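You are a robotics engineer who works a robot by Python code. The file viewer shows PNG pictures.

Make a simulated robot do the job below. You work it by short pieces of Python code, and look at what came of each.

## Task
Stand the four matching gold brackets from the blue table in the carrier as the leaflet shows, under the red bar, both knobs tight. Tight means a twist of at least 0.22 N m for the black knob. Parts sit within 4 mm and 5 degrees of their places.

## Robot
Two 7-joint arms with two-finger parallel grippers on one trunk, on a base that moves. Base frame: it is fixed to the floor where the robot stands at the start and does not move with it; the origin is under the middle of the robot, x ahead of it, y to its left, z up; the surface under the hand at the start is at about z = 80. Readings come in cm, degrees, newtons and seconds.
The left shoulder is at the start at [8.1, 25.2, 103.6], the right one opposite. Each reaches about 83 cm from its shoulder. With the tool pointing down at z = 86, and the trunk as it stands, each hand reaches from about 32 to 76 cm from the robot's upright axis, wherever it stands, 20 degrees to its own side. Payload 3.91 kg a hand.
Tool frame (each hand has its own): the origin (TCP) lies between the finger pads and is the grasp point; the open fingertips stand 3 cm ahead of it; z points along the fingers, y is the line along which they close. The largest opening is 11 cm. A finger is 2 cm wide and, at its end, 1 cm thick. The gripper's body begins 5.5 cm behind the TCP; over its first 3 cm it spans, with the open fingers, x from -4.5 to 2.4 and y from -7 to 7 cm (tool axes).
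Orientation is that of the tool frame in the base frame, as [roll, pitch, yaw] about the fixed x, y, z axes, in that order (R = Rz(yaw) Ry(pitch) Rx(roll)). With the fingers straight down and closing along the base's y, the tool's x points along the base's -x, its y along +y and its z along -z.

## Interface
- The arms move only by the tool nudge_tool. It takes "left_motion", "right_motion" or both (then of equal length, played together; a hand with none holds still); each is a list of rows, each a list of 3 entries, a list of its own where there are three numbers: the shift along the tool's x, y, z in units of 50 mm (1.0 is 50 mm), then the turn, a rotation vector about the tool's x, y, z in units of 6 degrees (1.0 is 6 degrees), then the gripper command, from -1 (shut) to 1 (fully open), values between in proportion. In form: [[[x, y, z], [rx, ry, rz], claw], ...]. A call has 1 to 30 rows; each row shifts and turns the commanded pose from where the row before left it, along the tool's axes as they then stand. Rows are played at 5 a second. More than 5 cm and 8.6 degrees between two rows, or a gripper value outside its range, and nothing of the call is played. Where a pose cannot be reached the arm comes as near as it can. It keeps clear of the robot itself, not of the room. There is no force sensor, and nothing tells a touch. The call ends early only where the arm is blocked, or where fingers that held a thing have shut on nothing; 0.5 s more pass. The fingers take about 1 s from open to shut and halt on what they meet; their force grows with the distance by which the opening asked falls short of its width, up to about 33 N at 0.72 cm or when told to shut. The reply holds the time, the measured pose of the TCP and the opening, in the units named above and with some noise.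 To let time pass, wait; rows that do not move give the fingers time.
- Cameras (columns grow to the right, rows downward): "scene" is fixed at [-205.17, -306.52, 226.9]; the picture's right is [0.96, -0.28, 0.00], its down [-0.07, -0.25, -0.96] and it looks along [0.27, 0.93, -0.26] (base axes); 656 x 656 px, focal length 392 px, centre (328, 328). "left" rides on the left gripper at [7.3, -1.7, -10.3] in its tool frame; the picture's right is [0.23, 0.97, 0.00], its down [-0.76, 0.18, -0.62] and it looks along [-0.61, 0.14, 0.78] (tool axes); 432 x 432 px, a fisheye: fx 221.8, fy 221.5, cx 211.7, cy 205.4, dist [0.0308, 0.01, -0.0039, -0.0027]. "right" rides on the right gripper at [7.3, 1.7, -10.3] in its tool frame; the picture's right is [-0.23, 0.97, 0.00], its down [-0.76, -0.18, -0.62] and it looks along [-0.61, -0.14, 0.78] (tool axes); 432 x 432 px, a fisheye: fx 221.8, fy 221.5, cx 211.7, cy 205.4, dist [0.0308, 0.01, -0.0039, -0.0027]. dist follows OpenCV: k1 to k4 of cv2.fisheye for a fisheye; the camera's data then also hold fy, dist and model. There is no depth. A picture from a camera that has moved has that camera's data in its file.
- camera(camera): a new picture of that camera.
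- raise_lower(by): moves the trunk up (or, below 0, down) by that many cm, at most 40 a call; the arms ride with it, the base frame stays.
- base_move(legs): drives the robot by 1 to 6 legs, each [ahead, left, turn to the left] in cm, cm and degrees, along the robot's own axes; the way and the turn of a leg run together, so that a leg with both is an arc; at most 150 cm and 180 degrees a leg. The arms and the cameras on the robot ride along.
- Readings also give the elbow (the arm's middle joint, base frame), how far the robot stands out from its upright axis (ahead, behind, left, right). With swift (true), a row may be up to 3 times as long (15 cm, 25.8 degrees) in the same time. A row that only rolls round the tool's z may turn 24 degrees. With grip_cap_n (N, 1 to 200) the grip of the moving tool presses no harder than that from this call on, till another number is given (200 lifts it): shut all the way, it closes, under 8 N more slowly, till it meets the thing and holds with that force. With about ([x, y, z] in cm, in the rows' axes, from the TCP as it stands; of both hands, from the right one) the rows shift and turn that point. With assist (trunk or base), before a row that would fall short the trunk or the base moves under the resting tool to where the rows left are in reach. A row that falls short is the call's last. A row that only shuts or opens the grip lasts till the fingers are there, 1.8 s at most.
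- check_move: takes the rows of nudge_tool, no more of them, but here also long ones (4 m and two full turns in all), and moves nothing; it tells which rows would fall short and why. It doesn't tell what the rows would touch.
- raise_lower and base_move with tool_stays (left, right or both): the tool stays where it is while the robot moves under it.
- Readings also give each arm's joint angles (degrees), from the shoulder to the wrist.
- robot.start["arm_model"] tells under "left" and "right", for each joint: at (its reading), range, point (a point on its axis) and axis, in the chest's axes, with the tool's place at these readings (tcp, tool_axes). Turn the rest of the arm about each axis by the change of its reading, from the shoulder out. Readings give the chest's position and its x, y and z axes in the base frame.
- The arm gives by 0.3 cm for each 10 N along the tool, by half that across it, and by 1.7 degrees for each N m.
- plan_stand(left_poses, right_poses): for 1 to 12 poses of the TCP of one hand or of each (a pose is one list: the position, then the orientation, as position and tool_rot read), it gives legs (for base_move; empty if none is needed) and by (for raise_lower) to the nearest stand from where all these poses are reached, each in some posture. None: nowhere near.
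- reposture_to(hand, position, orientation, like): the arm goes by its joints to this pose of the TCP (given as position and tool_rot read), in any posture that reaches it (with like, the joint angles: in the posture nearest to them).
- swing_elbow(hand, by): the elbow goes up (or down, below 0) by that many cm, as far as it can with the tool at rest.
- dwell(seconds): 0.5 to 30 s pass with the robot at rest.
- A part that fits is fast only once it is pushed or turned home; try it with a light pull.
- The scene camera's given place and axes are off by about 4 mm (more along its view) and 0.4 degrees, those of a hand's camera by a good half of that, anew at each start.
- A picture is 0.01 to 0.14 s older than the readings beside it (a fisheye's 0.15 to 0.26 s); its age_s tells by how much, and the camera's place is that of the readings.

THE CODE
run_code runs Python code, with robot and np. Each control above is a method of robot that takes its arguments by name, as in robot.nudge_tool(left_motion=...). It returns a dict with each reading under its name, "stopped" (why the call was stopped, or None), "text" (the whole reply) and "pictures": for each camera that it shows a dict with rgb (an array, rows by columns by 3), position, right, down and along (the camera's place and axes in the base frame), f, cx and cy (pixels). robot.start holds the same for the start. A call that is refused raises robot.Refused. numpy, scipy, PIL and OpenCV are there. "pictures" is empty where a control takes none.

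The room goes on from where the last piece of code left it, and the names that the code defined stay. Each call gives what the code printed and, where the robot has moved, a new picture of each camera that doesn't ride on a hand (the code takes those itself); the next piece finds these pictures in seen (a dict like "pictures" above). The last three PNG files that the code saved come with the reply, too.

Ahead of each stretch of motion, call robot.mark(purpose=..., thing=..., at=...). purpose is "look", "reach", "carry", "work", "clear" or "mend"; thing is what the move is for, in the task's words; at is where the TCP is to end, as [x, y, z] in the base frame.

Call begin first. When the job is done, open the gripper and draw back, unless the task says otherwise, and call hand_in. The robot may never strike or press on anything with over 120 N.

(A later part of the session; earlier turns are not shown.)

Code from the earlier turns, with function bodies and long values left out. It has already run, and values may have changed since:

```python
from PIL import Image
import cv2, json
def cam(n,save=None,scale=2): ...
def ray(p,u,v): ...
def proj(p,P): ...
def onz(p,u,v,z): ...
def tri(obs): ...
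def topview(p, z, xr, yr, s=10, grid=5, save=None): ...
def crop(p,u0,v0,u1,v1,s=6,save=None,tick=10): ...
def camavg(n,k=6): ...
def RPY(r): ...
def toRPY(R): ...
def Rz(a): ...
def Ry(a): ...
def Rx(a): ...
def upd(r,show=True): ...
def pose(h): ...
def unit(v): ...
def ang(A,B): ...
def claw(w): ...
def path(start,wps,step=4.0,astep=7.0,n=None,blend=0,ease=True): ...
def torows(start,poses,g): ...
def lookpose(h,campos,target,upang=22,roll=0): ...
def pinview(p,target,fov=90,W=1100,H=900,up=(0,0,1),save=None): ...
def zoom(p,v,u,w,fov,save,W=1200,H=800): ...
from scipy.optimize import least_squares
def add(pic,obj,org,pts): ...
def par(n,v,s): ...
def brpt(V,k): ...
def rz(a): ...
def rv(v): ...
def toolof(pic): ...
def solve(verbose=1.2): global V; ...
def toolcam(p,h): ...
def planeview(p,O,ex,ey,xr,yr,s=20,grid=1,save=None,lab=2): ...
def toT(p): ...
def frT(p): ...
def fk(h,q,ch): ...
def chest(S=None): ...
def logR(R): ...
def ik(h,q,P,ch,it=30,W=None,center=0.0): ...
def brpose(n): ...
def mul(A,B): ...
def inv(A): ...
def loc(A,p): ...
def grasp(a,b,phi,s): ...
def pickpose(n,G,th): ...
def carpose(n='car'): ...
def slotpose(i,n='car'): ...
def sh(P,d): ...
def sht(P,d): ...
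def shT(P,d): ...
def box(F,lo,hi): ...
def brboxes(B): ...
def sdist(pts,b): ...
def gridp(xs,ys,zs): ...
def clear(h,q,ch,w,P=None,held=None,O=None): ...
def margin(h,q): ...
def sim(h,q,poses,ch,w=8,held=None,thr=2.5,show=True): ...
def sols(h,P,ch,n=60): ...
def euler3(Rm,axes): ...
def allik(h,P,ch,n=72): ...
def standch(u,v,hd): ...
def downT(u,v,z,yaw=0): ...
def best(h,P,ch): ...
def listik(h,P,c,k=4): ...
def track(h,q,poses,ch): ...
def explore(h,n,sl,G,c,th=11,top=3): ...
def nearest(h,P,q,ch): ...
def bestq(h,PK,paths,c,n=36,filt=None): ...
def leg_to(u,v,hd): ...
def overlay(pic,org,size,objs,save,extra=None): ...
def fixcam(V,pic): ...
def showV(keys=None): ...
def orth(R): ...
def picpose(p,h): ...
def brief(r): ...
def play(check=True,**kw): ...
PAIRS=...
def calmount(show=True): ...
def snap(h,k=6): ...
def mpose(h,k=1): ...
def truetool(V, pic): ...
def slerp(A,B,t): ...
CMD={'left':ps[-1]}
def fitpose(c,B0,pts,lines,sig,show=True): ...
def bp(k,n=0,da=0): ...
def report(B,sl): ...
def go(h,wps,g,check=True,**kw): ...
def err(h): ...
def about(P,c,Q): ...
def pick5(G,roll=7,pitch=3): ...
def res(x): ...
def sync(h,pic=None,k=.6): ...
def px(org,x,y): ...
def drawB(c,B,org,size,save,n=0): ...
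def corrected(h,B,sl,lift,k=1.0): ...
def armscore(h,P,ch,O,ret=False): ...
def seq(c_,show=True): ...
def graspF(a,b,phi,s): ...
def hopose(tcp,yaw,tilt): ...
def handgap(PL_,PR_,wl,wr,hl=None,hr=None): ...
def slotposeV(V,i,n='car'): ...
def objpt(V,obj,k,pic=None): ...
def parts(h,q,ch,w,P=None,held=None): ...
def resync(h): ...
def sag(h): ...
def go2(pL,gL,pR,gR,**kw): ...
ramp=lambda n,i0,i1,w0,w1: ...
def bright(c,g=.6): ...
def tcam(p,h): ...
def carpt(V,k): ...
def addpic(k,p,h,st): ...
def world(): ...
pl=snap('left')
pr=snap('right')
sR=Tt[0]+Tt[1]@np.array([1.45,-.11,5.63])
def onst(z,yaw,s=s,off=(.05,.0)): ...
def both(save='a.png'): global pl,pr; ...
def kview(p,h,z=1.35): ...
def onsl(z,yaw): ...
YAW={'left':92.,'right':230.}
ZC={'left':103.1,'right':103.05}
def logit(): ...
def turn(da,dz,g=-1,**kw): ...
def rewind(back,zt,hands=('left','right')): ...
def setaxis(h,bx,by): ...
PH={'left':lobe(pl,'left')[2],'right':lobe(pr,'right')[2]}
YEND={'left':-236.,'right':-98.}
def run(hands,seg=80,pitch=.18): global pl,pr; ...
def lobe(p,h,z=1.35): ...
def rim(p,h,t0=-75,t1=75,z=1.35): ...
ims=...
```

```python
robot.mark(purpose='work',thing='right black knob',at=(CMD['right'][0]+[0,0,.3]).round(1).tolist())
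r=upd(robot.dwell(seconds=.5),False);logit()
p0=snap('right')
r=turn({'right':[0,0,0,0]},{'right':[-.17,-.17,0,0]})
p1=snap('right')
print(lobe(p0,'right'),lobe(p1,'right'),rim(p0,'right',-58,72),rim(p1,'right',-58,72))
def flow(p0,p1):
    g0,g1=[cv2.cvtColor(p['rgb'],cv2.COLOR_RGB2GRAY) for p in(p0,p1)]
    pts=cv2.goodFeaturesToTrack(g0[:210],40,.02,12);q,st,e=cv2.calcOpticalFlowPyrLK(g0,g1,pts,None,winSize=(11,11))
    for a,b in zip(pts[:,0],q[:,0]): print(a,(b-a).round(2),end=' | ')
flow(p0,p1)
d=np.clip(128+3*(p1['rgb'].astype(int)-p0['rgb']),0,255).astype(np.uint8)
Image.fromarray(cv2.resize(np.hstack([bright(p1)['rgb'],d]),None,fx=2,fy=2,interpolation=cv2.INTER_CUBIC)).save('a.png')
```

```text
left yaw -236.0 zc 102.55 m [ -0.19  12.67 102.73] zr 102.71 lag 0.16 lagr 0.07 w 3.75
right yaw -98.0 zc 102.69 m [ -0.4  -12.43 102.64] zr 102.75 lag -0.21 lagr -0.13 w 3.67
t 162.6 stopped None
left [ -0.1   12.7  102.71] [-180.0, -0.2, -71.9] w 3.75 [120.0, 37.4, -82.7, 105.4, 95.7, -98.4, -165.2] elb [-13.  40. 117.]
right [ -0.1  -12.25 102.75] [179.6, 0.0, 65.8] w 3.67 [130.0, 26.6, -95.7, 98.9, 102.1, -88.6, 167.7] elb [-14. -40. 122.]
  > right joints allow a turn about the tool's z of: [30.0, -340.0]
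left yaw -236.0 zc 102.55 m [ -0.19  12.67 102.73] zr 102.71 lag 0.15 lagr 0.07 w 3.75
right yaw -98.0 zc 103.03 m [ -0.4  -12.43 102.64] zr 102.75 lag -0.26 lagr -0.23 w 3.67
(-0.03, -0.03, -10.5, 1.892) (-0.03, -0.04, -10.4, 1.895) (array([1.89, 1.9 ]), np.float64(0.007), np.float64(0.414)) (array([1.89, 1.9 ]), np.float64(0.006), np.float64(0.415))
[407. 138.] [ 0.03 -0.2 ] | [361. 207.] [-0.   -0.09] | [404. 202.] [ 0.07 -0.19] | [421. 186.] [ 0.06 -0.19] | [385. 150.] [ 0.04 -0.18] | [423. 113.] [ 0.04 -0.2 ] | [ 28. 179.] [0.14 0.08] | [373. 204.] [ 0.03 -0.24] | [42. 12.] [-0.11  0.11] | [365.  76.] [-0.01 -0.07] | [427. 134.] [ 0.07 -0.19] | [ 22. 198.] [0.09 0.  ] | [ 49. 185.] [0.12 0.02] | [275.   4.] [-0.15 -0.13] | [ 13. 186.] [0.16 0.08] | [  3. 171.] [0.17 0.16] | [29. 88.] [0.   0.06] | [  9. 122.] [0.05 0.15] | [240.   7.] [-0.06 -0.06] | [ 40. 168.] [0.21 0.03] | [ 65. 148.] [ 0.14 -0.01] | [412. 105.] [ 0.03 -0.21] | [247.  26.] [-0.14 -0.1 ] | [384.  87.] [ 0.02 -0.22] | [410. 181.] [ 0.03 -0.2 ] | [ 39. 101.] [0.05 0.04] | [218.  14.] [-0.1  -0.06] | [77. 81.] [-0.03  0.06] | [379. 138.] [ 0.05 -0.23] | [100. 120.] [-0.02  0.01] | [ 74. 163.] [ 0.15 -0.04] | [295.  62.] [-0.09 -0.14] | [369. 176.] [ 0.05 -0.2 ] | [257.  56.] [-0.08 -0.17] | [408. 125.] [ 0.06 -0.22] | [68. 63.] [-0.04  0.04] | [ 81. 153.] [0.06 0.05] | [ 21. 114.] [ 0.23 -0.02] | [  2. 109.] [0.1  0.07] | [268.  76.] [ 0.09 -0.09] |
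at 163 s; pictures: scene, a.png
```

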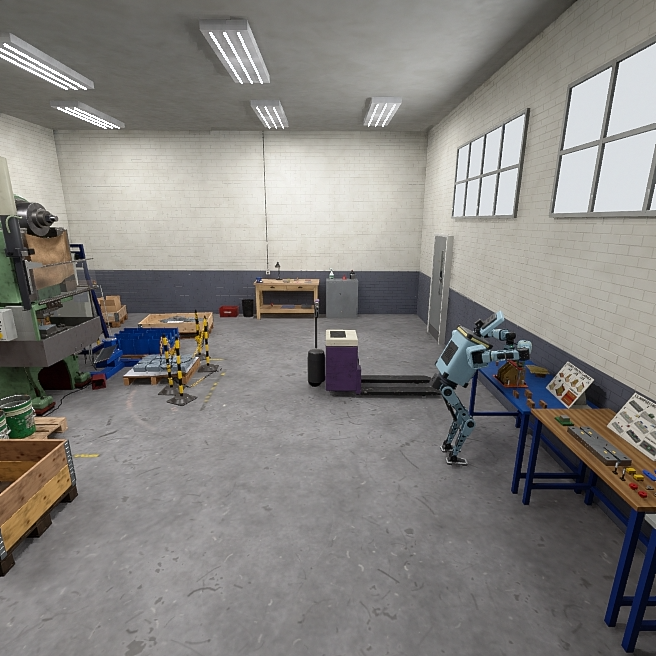

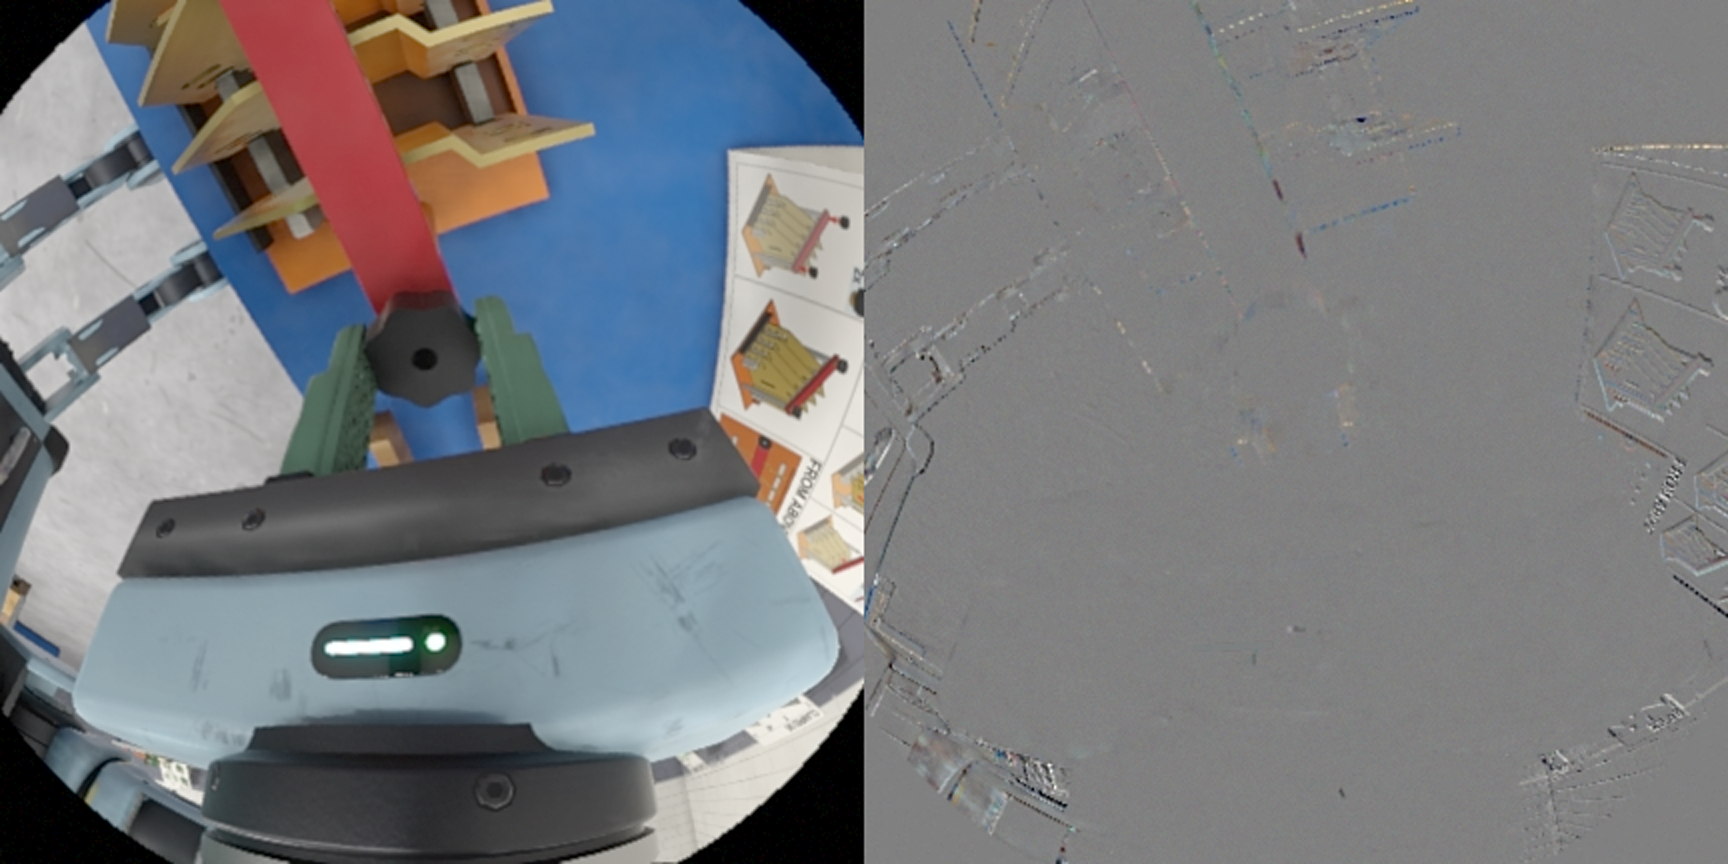

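```python
robot.mark(purpose='work',thing='both black knobs',at=(sR+[0,0,2.2]).round(1).tolist())
r=rewind({'left':334.5,'right':335},{'left':102.62,'right':102.72})
both();PH={'left':lobe(pl,'left')[2],'right':lobe(pr,'right')[2]}
oL,oR=lobe(pl,'left'),lobe(pr,'right');print(oL,oR)
k0=np.hstack([kview(pl,'left'),kview(pr,'right')])
if max(abs(oL[0]),abs(oR[0]))<.16:
    print(run(('left','right'),pitch=.13))
    both()
Image.fromarray(np.vstack([k0,np.hstack([kview(pl,'left'),kview(pr,'right')])])).save('b.png')
```

```text
t 167.9 stopped None
left [ -0.08  12.71 102.72] [179.9, 0.3, -97.2] w 3.84 [132.8, 36.9, -99.0, 104.9, 103.4, -88.1, 167.7] elb [-14.  40. 122.]
right [ -0.11 -12.26 102.78] [179.8, -0.4, 41.2] w 3.81 [119.6, 26.5, -82.1, 98.7, 94.4, -98.5, -166.5] elb [-13. -40. 116.]
  > left joints allow a turn about the tool's z of: [340.0, 0.0]
  > right joints allow a turn about the tool's z of: [340.0, 0.0]
left yaw 98.5 zc 102.62 m [ -0.16  12.6  102.62] zr 102.72 lag 0.33 lagr 0.27 w 3.84
right yaw 237.0 zc 102.72 m [ -0.37 -12.53 102.69] zr 102.78 lag 0.14 lagr 0.17 w 3.81
(-0.04, -0.02, -12.2, 1.866) (-0.01, -0.02, 14.1, 1.88)
t 169.3 stopped None
left [ -0.05  12.69 102.69] [179.8, 0.2, 179.1] w 3.82 [128.1, 37.4, -93.2, 105.2, 100.2, -91.6, 84.8] elb [-14.  40. 121.]
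right [ -0.12 -12.23 102.74] [-179.9, -0.4, -42.8] w 3.82 [120.9, 26.5, -84.0, 98.8, 95.2, -97.3, -82.5] elb [-13. -40. 118.]
  > left joints allow a turn about the tool's z of: [250.0, -90.0]
  > right joints allow a turn about the tool's z of: [280.0, -90.0]
left yaw 14.9 zc 102.59 m [ -0.25  12.5  102.6 ] zr 102.69 lag 0.09 lagr 0.20 w 3.82
right yaw 153.2 zc 102.69 m [ -0.66 -12.32 102.55] zr 102.74 lag -0.01 lagr -0.08 w 3.82
    left (-0.04, -0.03, -11.9, 1.869) slip 0.3
    right (-0.01, -0.03, 14.2, 1.902) slip 0.1
t 170.6 stopped None
left [ -0.21  12.67 102.75] [179.9, 0.0, 95.0] w 3.83 [124.8, 37.5, -88.8, 105.3, 98.3, -94.3, 1.3] elb [-13.  41. 119.]
right [ -0.1  -12.24 102.71] [-179.6, 0.4, -126.5] w 3.82 [123.5, 26.8, -87.4, 99.0, 97.2, -94.5, 1.0] elb [-13. -40. 119.]
  > left joints allow a turn about the tool's z of: [170.0, -170.0]
  > right joints allow a turn about the tool's z of: [170.0, -170.0]
left yaw -68.7 zc 102.56 m [ -0.18  12.53 102.49] zr 102.75 lag -0.25 lagr -0.28 w 3.83
right yaw 69.5 zc 102.66 m [ -0.42 -12.2  102.62] zr 102.71 lag -0.13 lagr -0.03 w 3.82
    left (-0.05, -0.02, -12.0, 1.891) slip 0.2
    right (-0.02, -0.03, 14.0, 1.882) slip -0.1
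t 171.9 stopped None
left [ -0.25  12.69 102.72] [179.9, 0.1, 11.7] w 3.82 [122.1, 37.5, -85.2, 105.2, 97.0, -96.7, -81.8] elb [-13.  40. 118.]
right [ -0.29 -12.3  102.72] [179.9, 0.4, 149.6] w 3.82 [127.0, 26.7, -91.6, 98.9, 99.6, -91.6, 84.4] elb [-14. -40. 120.]
  > left joints allow a turn about the tool's z of: [90.0, -270.0]
  > right joints allow a turn about the tool's z of: [90.0, -250.0]
left yaw -152.4 zc 102.53 m [ -0.4   12.59 102.62] zr 102.72 lag 0.12 lagr 0.05 w 3.82
right yaw -14.2 zc 102.63 m [ -0.22 -12.29 102.57] zr 102.72 lag -0.06 lagr -0.18 w 3.82
    left (-0.06, -0.01, -12.5, 1.879) slip -0.3
    right (-0.03, -0.02, 14.6, 1.882) slip 0.5
t 173.6 stopped None
left [ -0.27  12.71 102.54] [179.9, 0.1, -72.2] w 3.82 [119.8, 37.2, -82.6, 105.1, 95.5, -98.6, -165.6] elb [-13.  40. 117.]
right [ -0.29 -12.3  102.68] [179.6, -0.2, 65.7] w 3.78 [130.1, 26.6, -96.0, 98.9, 102.1, -88.2, 167.7] elb [-14. -40. 122.]
  > left joints allow a turn about the tool's z of: [0.0, -340.0]
  > right joints allow a turn about the tool's z of: [0.0, -340.0]
left yaw -236.0 zc 102.50 m [ -0.22  12.69 102.46] zr 102.54 lag -0.31 lagr -0.23 w 3.82
right yaw -98.0 zc 102.60 m [ -0.41 -12.61 102.54] zr 102.68 lag -0.41 lagr -0.33 w 3.78
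    left (-0.06, -0.03, -11.8, 1.867) slip 0.4
    right (-0.04, -0.03, 16.2, 1.899) slip 2.1
end
at 174 s; pictures: scene, a.png, b.png
```

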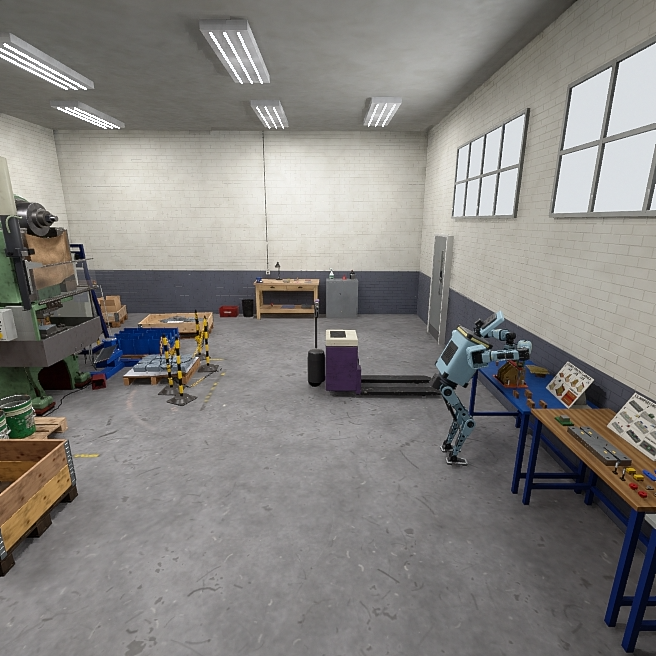

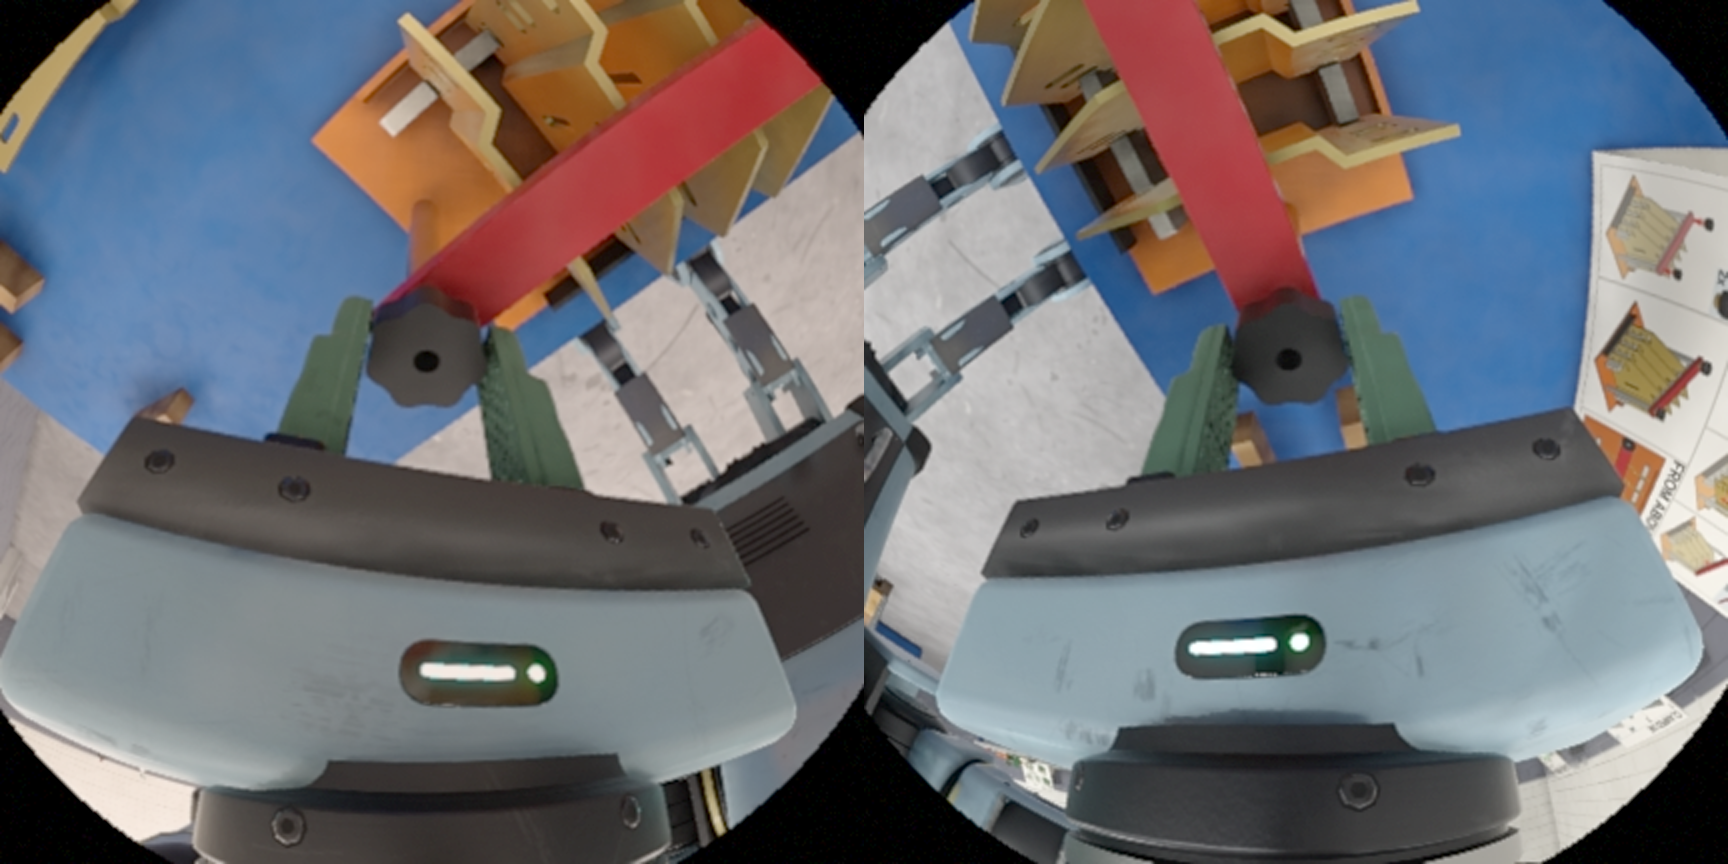

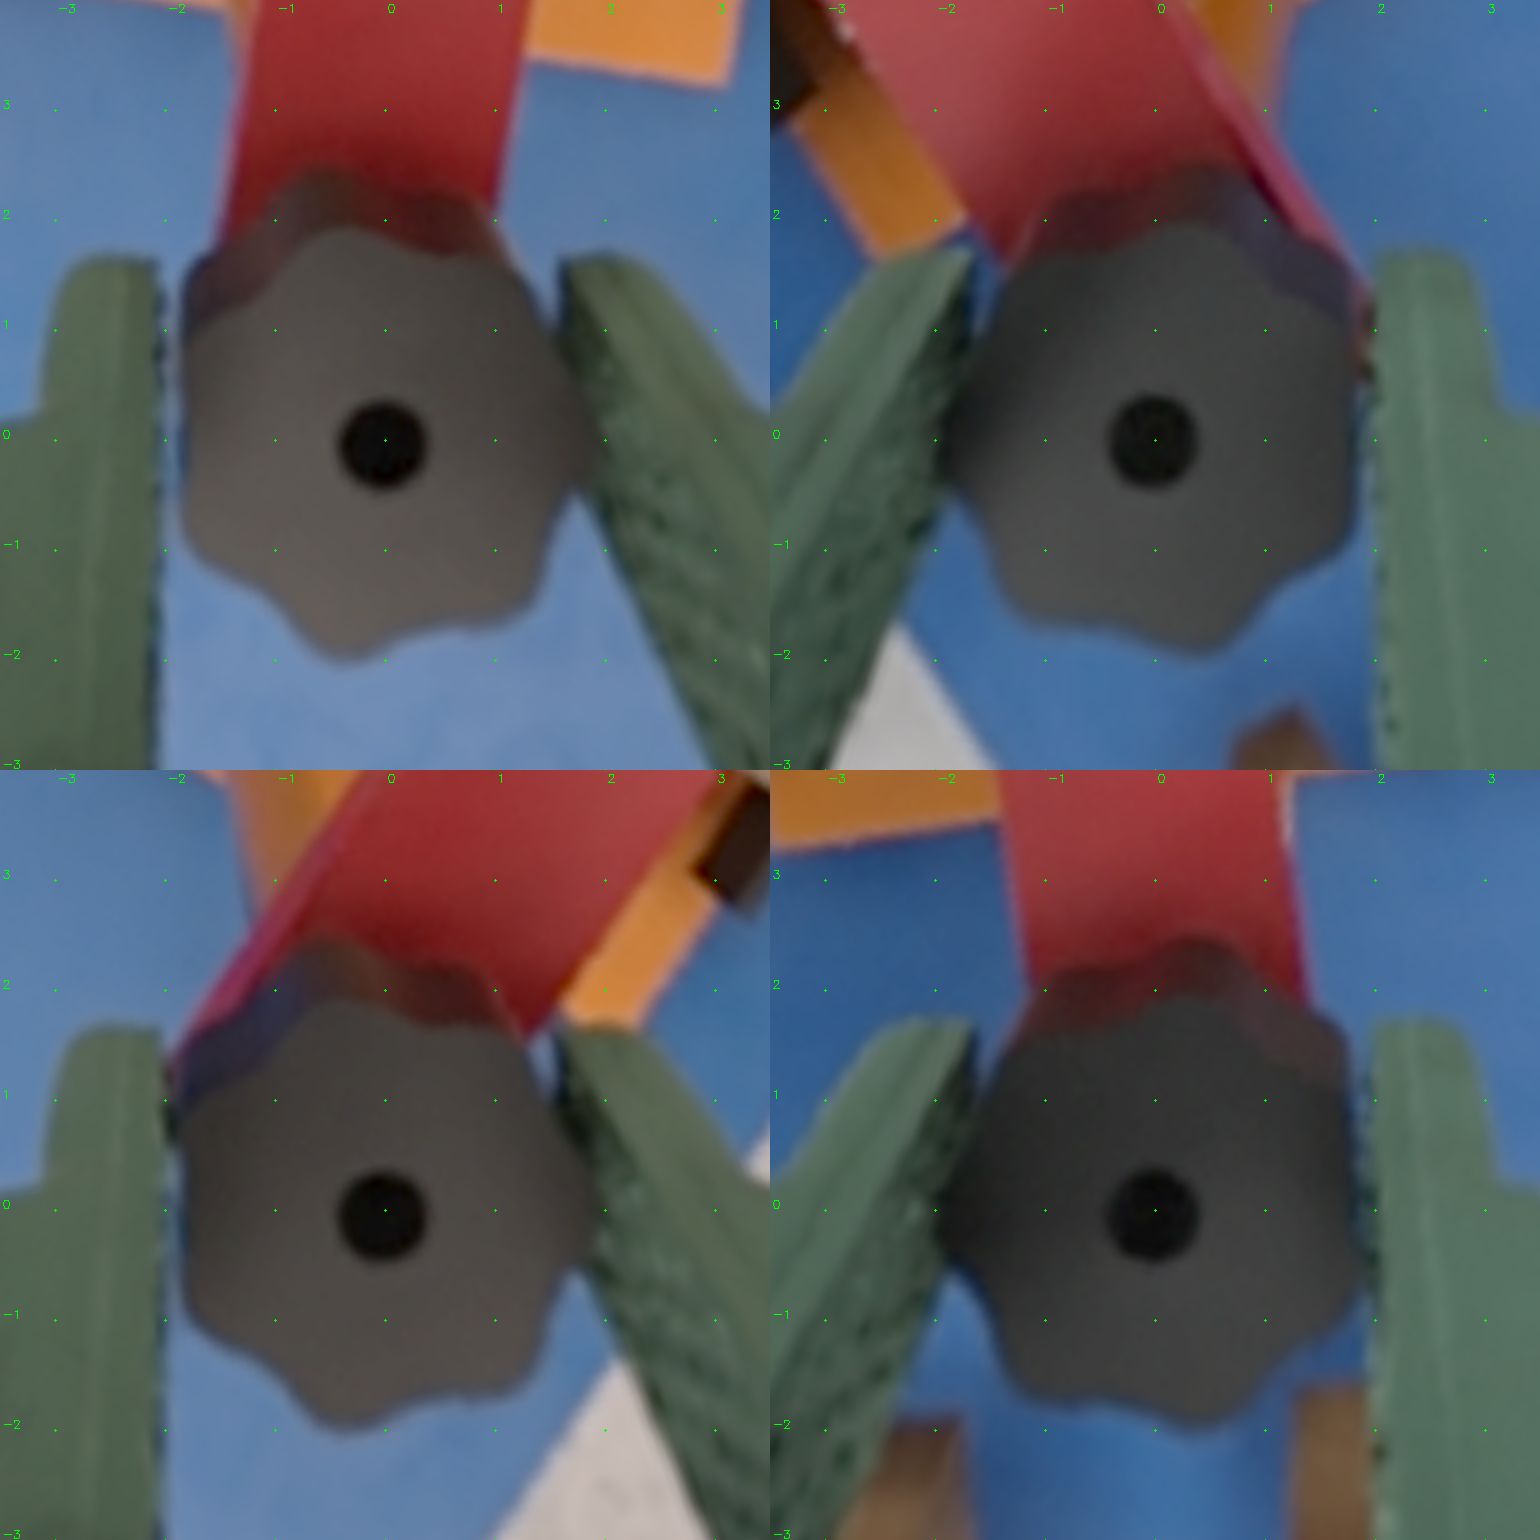

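```python
def cycle(hands=('left','right')):
    global PH
    back={}
    for h in hands:
        ph=lobe(camavg(h,4),h)[2];top={'left':98.7,'right':237.2}[h]
        c=[ph+12.86+25.714*k for k in range(0,15)]
        b=max(x for x in c if YAW[h]+x<top+3.5);back[h]=min(b,top-YAW[h])
    print(back)
    rewind(back,{h:ZC[h] for h in hands},hands)
    both();oL,oR=lobe(pl,'left'),lobe(pr,'right');print(oL,oR);PH={'left':oL[2],'right':oR[2]}
    k0=np.hstack([kview(pl,'left'),kview(pr,'right')]);res=None
    if max(abs(oL[0]),abs(oR[0]))<.2:
        res=run(hands,pitch=.125);print(res);both()
    Image.fromarray(np.vstack([k0,np.hstack([kview(pl,'left'),kview(pr,'right')])])).save('b.png')
    return res
cycle()
```

```text
{'left': np.float64(334.7), 'right': np.float64(335.2)}
t 179.2 stopped None
left [ -0.16  12.88 102.51] [179.7, 0.1, -97.3] w 3.77 [131.9, 37.1, -98.2, 105.1, 102.8, -88.4, 167.5] elb [-14.  40. 122.]
right [ -0.27 -12.37 102.55] [179.9, -0.2, 41.4] w 3.81 [119.4, 26.4, -82.3, 98.7, 94.3, -98.5, -166.7] elb [-13. -40. 117.]
  > left joints allow a turn about the tool's z of: [340.0, 0.0]
  > right joints allow a turn about the tool's z of: [340.0, 0.0]
left yaw 98.7 zc 102.50 m [ -0.22  12.77 102.5 ] zr 102.51 lag -0.09 lagr -0.03 w 3.77
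right yaw 237.2 zc 102.60 m [ -0.26 -12.32 102.54] zr 102.55 lag 0.10 lagr 0.17 w 3.81
(-0.05, 0.0, 13.1, 1.88) (-0.1, -0.03, -11.9, 1.89)
t 180.6 stopped None
left [ -0.09  12.8  102.41] [179.7, 0.1, 179.1] w 3.77 [128.2, 37.3, -93.6, 105.2, 100.2, -91.4, 84.8] elb [-14.  41. 120.]
right [ -0.27 -12.4  102.52] [-179.9, -0.3, -42.7] w 3.81 [120.5, 26.5, -83.8, 98.8, 94.9, -97.4, -82.5] elb [-13. -40. 117.]
  > left joints allow a turn about the tool's z of: [250.0, -90.0]
  > right joints allow a turn about the tool's z of: [280.0, -90.0]
left yaw 15.0 zc 102.47 m [ -0.25  12.68 102.52] zr 102.41 lag 0.04 lagr 0.05 w 3.77
right yaw 153.4 zc 102.57 m [ -0.52 -12.25 102.57] zr 102.52 lag -0.14 lagr -0.13 w 3.81
    left (-0.04, -0.0, 12.8, 1.881) slip -0.3
    right (-0.1, -0.04, -11.5, 1.91) slip 0.4
t 182.1 stopped None
left [ -0.07  12.72 102.36] [-179.6, -0.1, 95.9] w 3.68 [124.9, 37.4, -89.1, 105.0, 98.7, -94.3, 1.9] elb [-14.  40. 119.]
right [ -0.2  -12.11 102.45] [-179.8, 0.4, -126.4] w 3.78 [122.9, 26.6, -86.7, 98.7, 96.8, -94.8, 1.0] elb [-13. -40. 118.]
  > left joints allow a turn about the tool's z of: [170.0, -170.0]
  > right joints allow a turn about the tool's z of: [170.0, -170.0]
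left yaw -68.6 zc 102.44 m [ -0.35  12.63 102.31] zr 102.36 lag 0.49 lagr 0.52 w 3.68
right yaw 69.6 zc 102.54 m [ -0.32 -12.03 102.46] zr 102.45 lag -0.18 lagr -0.03 w 3.78
    left (-0.16, -0.02, -5.9, 1.913) slip -19.0
    right (0.13, -0.04, 0.5, 1.89) slip 12.4
['left', 'right']
at 182 s; pictures: scene, a.png, b.png
```

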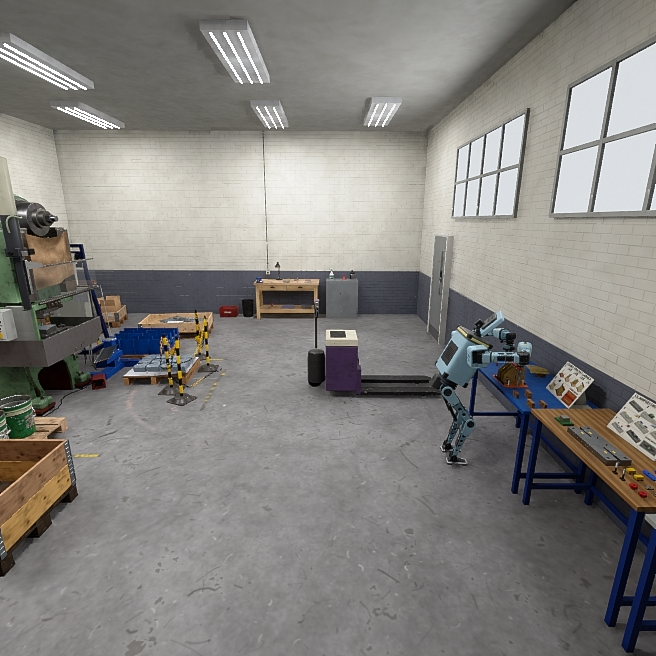

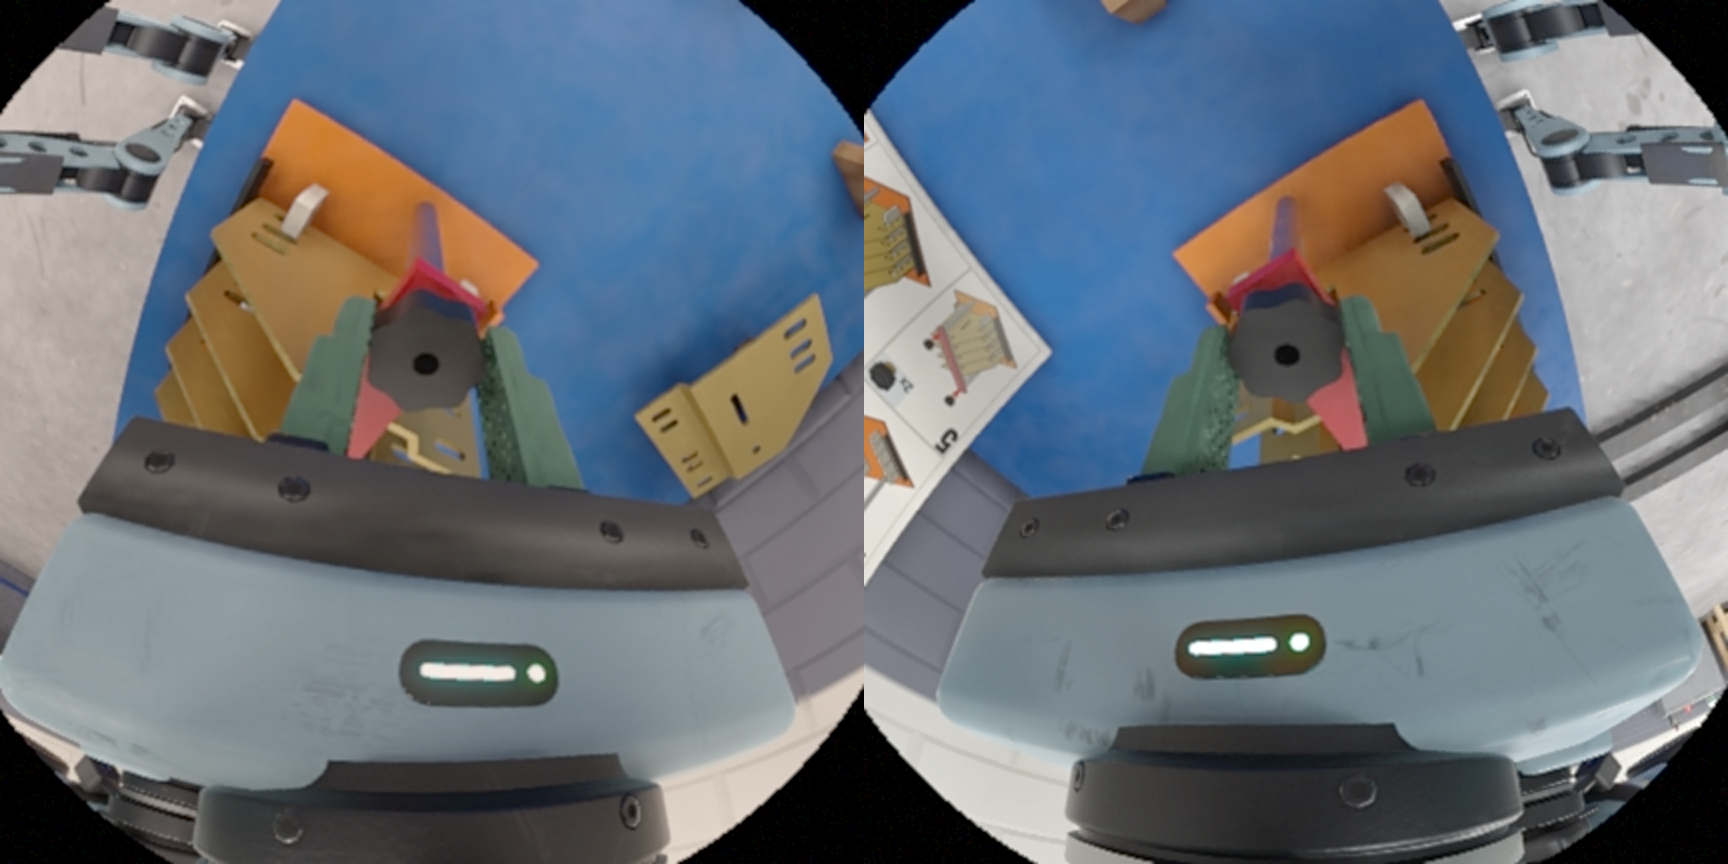

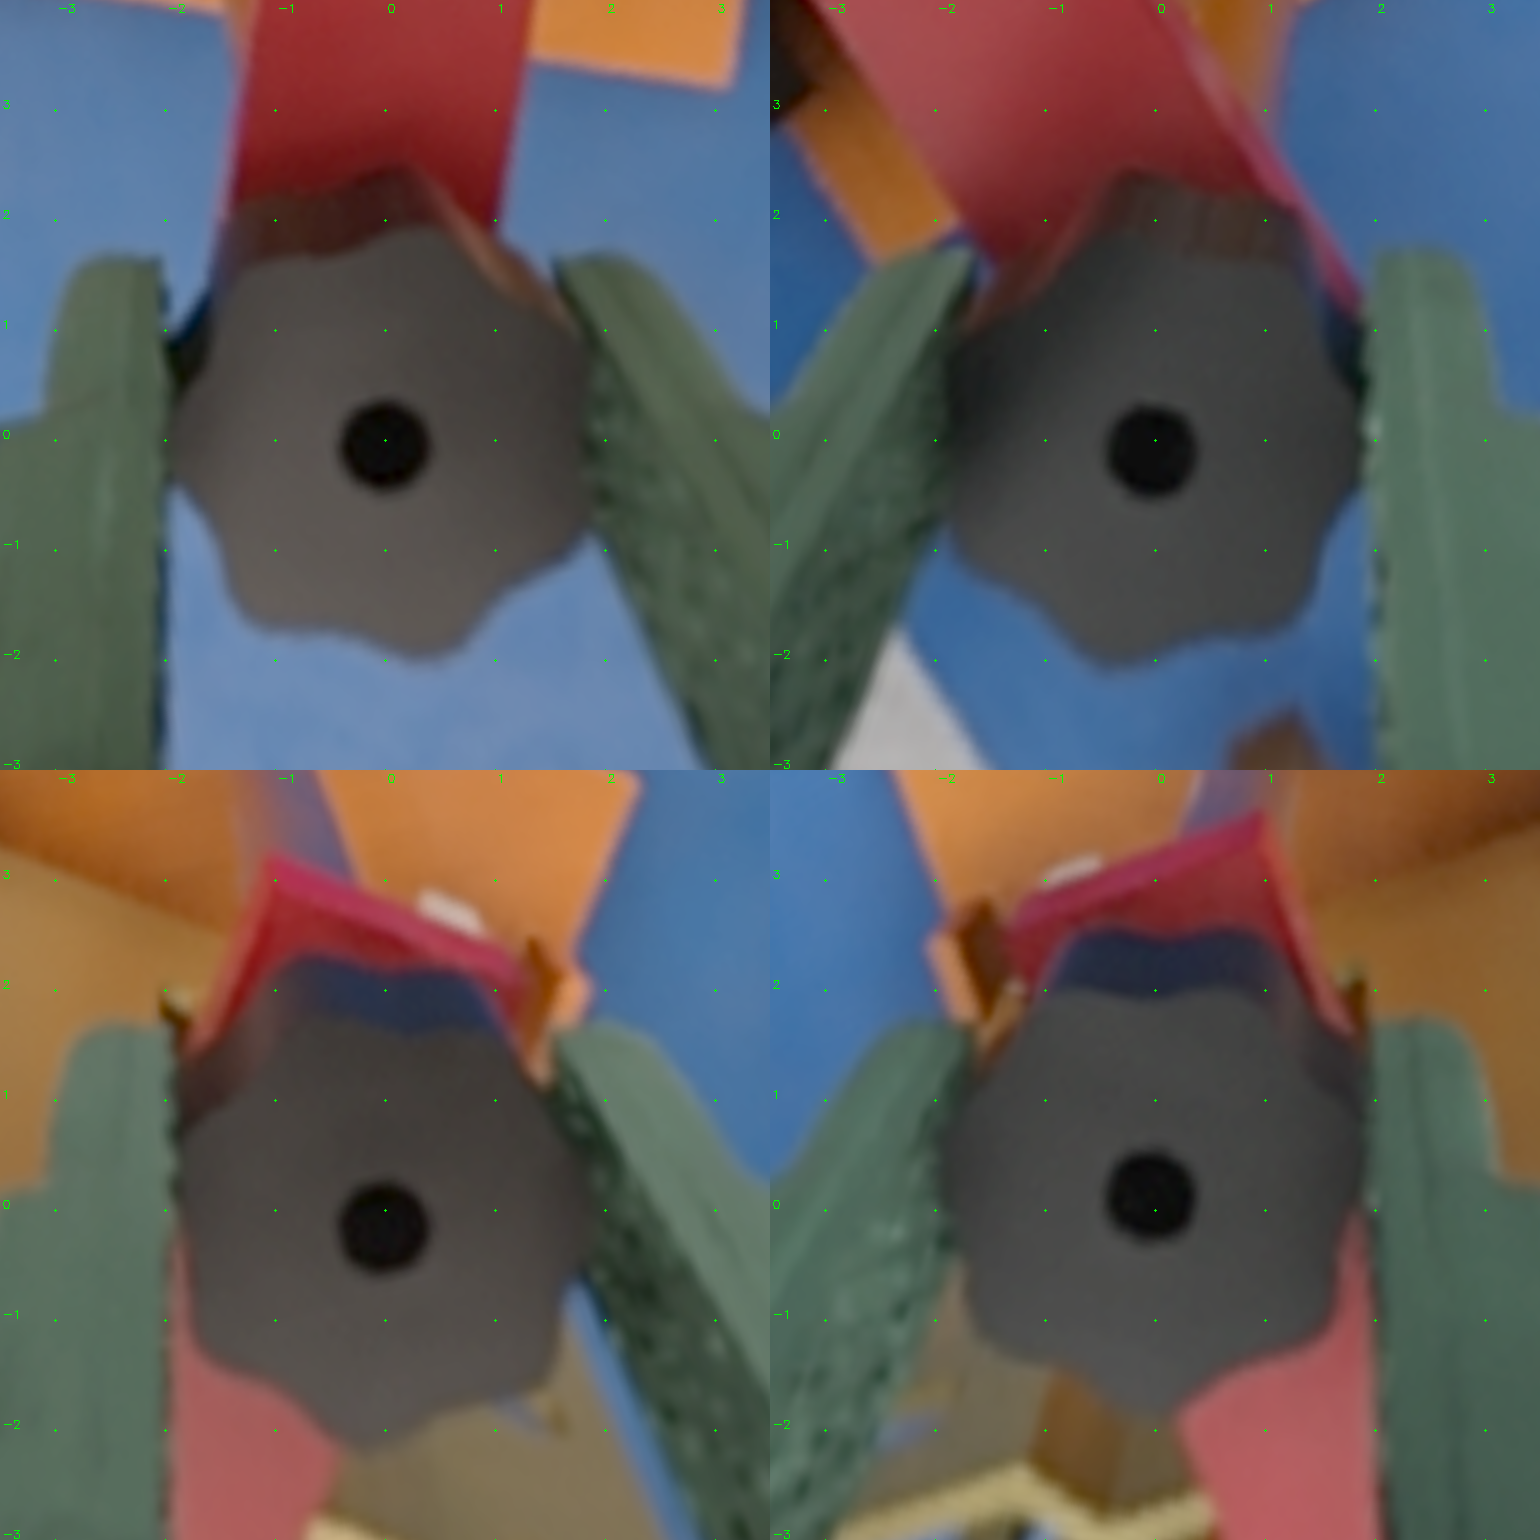

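```python
def relyaw(p0,p1,h):
    z=ZC[h]-80.6;s=10
    ims=[cv2.cvtColor(planeview(tcam(p,h),[0,0,z],[0,1,0],[1,0,0],(-30,30),(-2,24),s,grid=0),cv2.COLOR_RGB2LAB)[...,2].astype(np.float32) for p in(p0,p1)]
    W=np.eye(2,3,dtype=np.float32)
    m=np.zeros(ims[0].shape,np.uint8);m[60:,130:470]=1
    cc,W=cv2.findTransformECC(ims[0],ims[1],W,cv2.MOTION_EUCLIDEAN,(3,200,1e-7),m,5)
    return round(float(np.degrees(np.arctan2(W[0,1],W[0,0]))),2),round(cc,4)
A0={'left':pl,'right':pr}
robot.mark(purpose='work',thing='both black knobs',at=CMD['right'][0].round(1).tolist())
a=[0,.4,.4,.4,0,0]
r=turn({'left':a,'right':a},{'left':[0]*6,'right':[0]*6},grip_cap_n=27)
both();A1={'left':pl,'right':pr}
for h in A0: print(h,'hand turned',relyaw(A0[h],A1[h],h),lobe(A0[h],h),lobe(A1[h],h))
```

```text
t 183.4 stopped None
left [ -0.07  12.72 102.35] [-179.7, -0.1, 94.8] w 3.69 [124.8, 37.5, -89.0, 105.1, 98.6, -94.4, 0.9] elb [-13.  40. 118.]
right [ -0.19 -12.12 102.45] [-179.7, 0.3, -127.5] w 3.73 [123.0, 26.5, -86.8, 98.7, 96.7, -95.0, 2.1] elb [-13. -40. 118.]
  > left joints allow a turn about the tool's z of: [170.0, -170.0]
  > right joints allow a turn about the tool's z of: [170.0, -170.0]
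left yaw -69.8 zc 102.44 m [ -0.32  12.7  102.38] zr 102.35 lag 0.64 lagr 0.62 w 3.69
right yaw 68.4 zc 102.54 m [ -0.29 -12.02 102.43] zr 102.45 lag 0.05 lagr 0.07 w 3.73
left hand turned (0.71, 0.9973) (-0.16, -0.02, -5.9, 1.914) (-0.16, -0.02, -5.6, 1.908)
right hand turned (1.12, 0.9966) (0.13, -0.04, 0.5, 1.891) (0.1, -0.04, 1.6, 1.884)
at 183 s; pictures: scene, a.png
```

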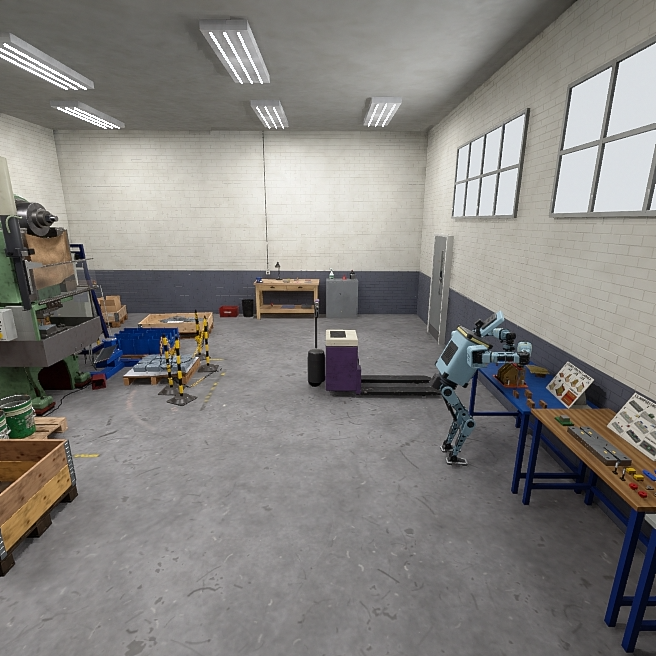

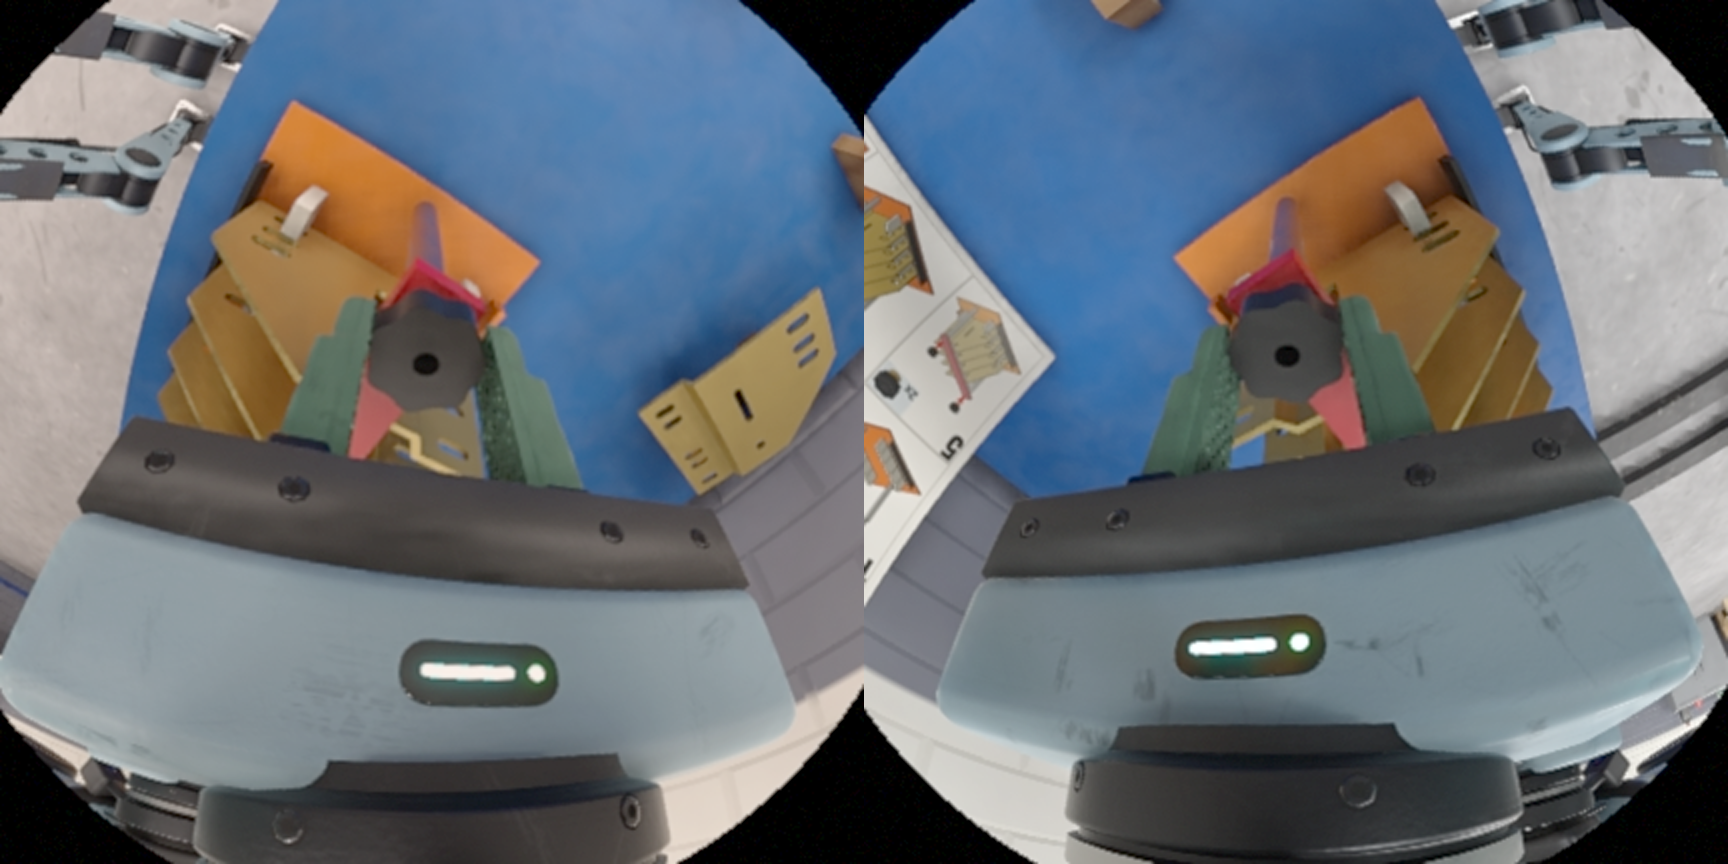

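```python
a=[1.5,3,3,3,1.5,0]
r=turn({'left':a,'right':a},{'left':[0]*6,'right':[0]*6})
both();A2={'left':pl,'right':pr}
for h in A0: print(h,lobe(A1[h],h),lobe(A2[h],h))
Image.fromarray(np.hstack([kview(pl,'left'),kview(pr,'right')])).save('b.png')
```

```text
t 184.9 stopped None
left [ -0.07  12.72 102.35] [-179.9, 0.0, 83.1] w 3.76 [124.0, 37.4, -88.2, 105.1, 98.0, -94.9, -10.7] elb [-13.  41. 118.]
right [ -0.09 -12.26 102.54] [-179.8, 0.1, -138.8] w 3.65 [123.6, 26.7, -87.8, 98.7, 97.4, -94.3, 13.2] elb [-13. -40. 119.]
  > left joints allow a turn about the tool's z of: [160.0, -180.0]
  > right joints allow a turn about the tool's z of: [160.0, -180.0]
left yaw -81.8 zc 102.44 m [ -0.26  12.61 102.45] zr 102.35 lag 1.03 lagr 0.92 w 3.76
right yaw 56.4 zc 102.54 m [ -0.28 -12.17 102.4 ] zr 102.54 lag 0.74 lagr 0.77 w 3.65
left (-0.16, -0.02, -5.6, 1.908) (-0.16, -0.02, 0.0, 1.914)
right (0.1, -0.04, 1.6, 1.884) (-0.08, -0.04, 10.2, 1.897)
at 185 s; pictures: scene, a.png, b.png
```

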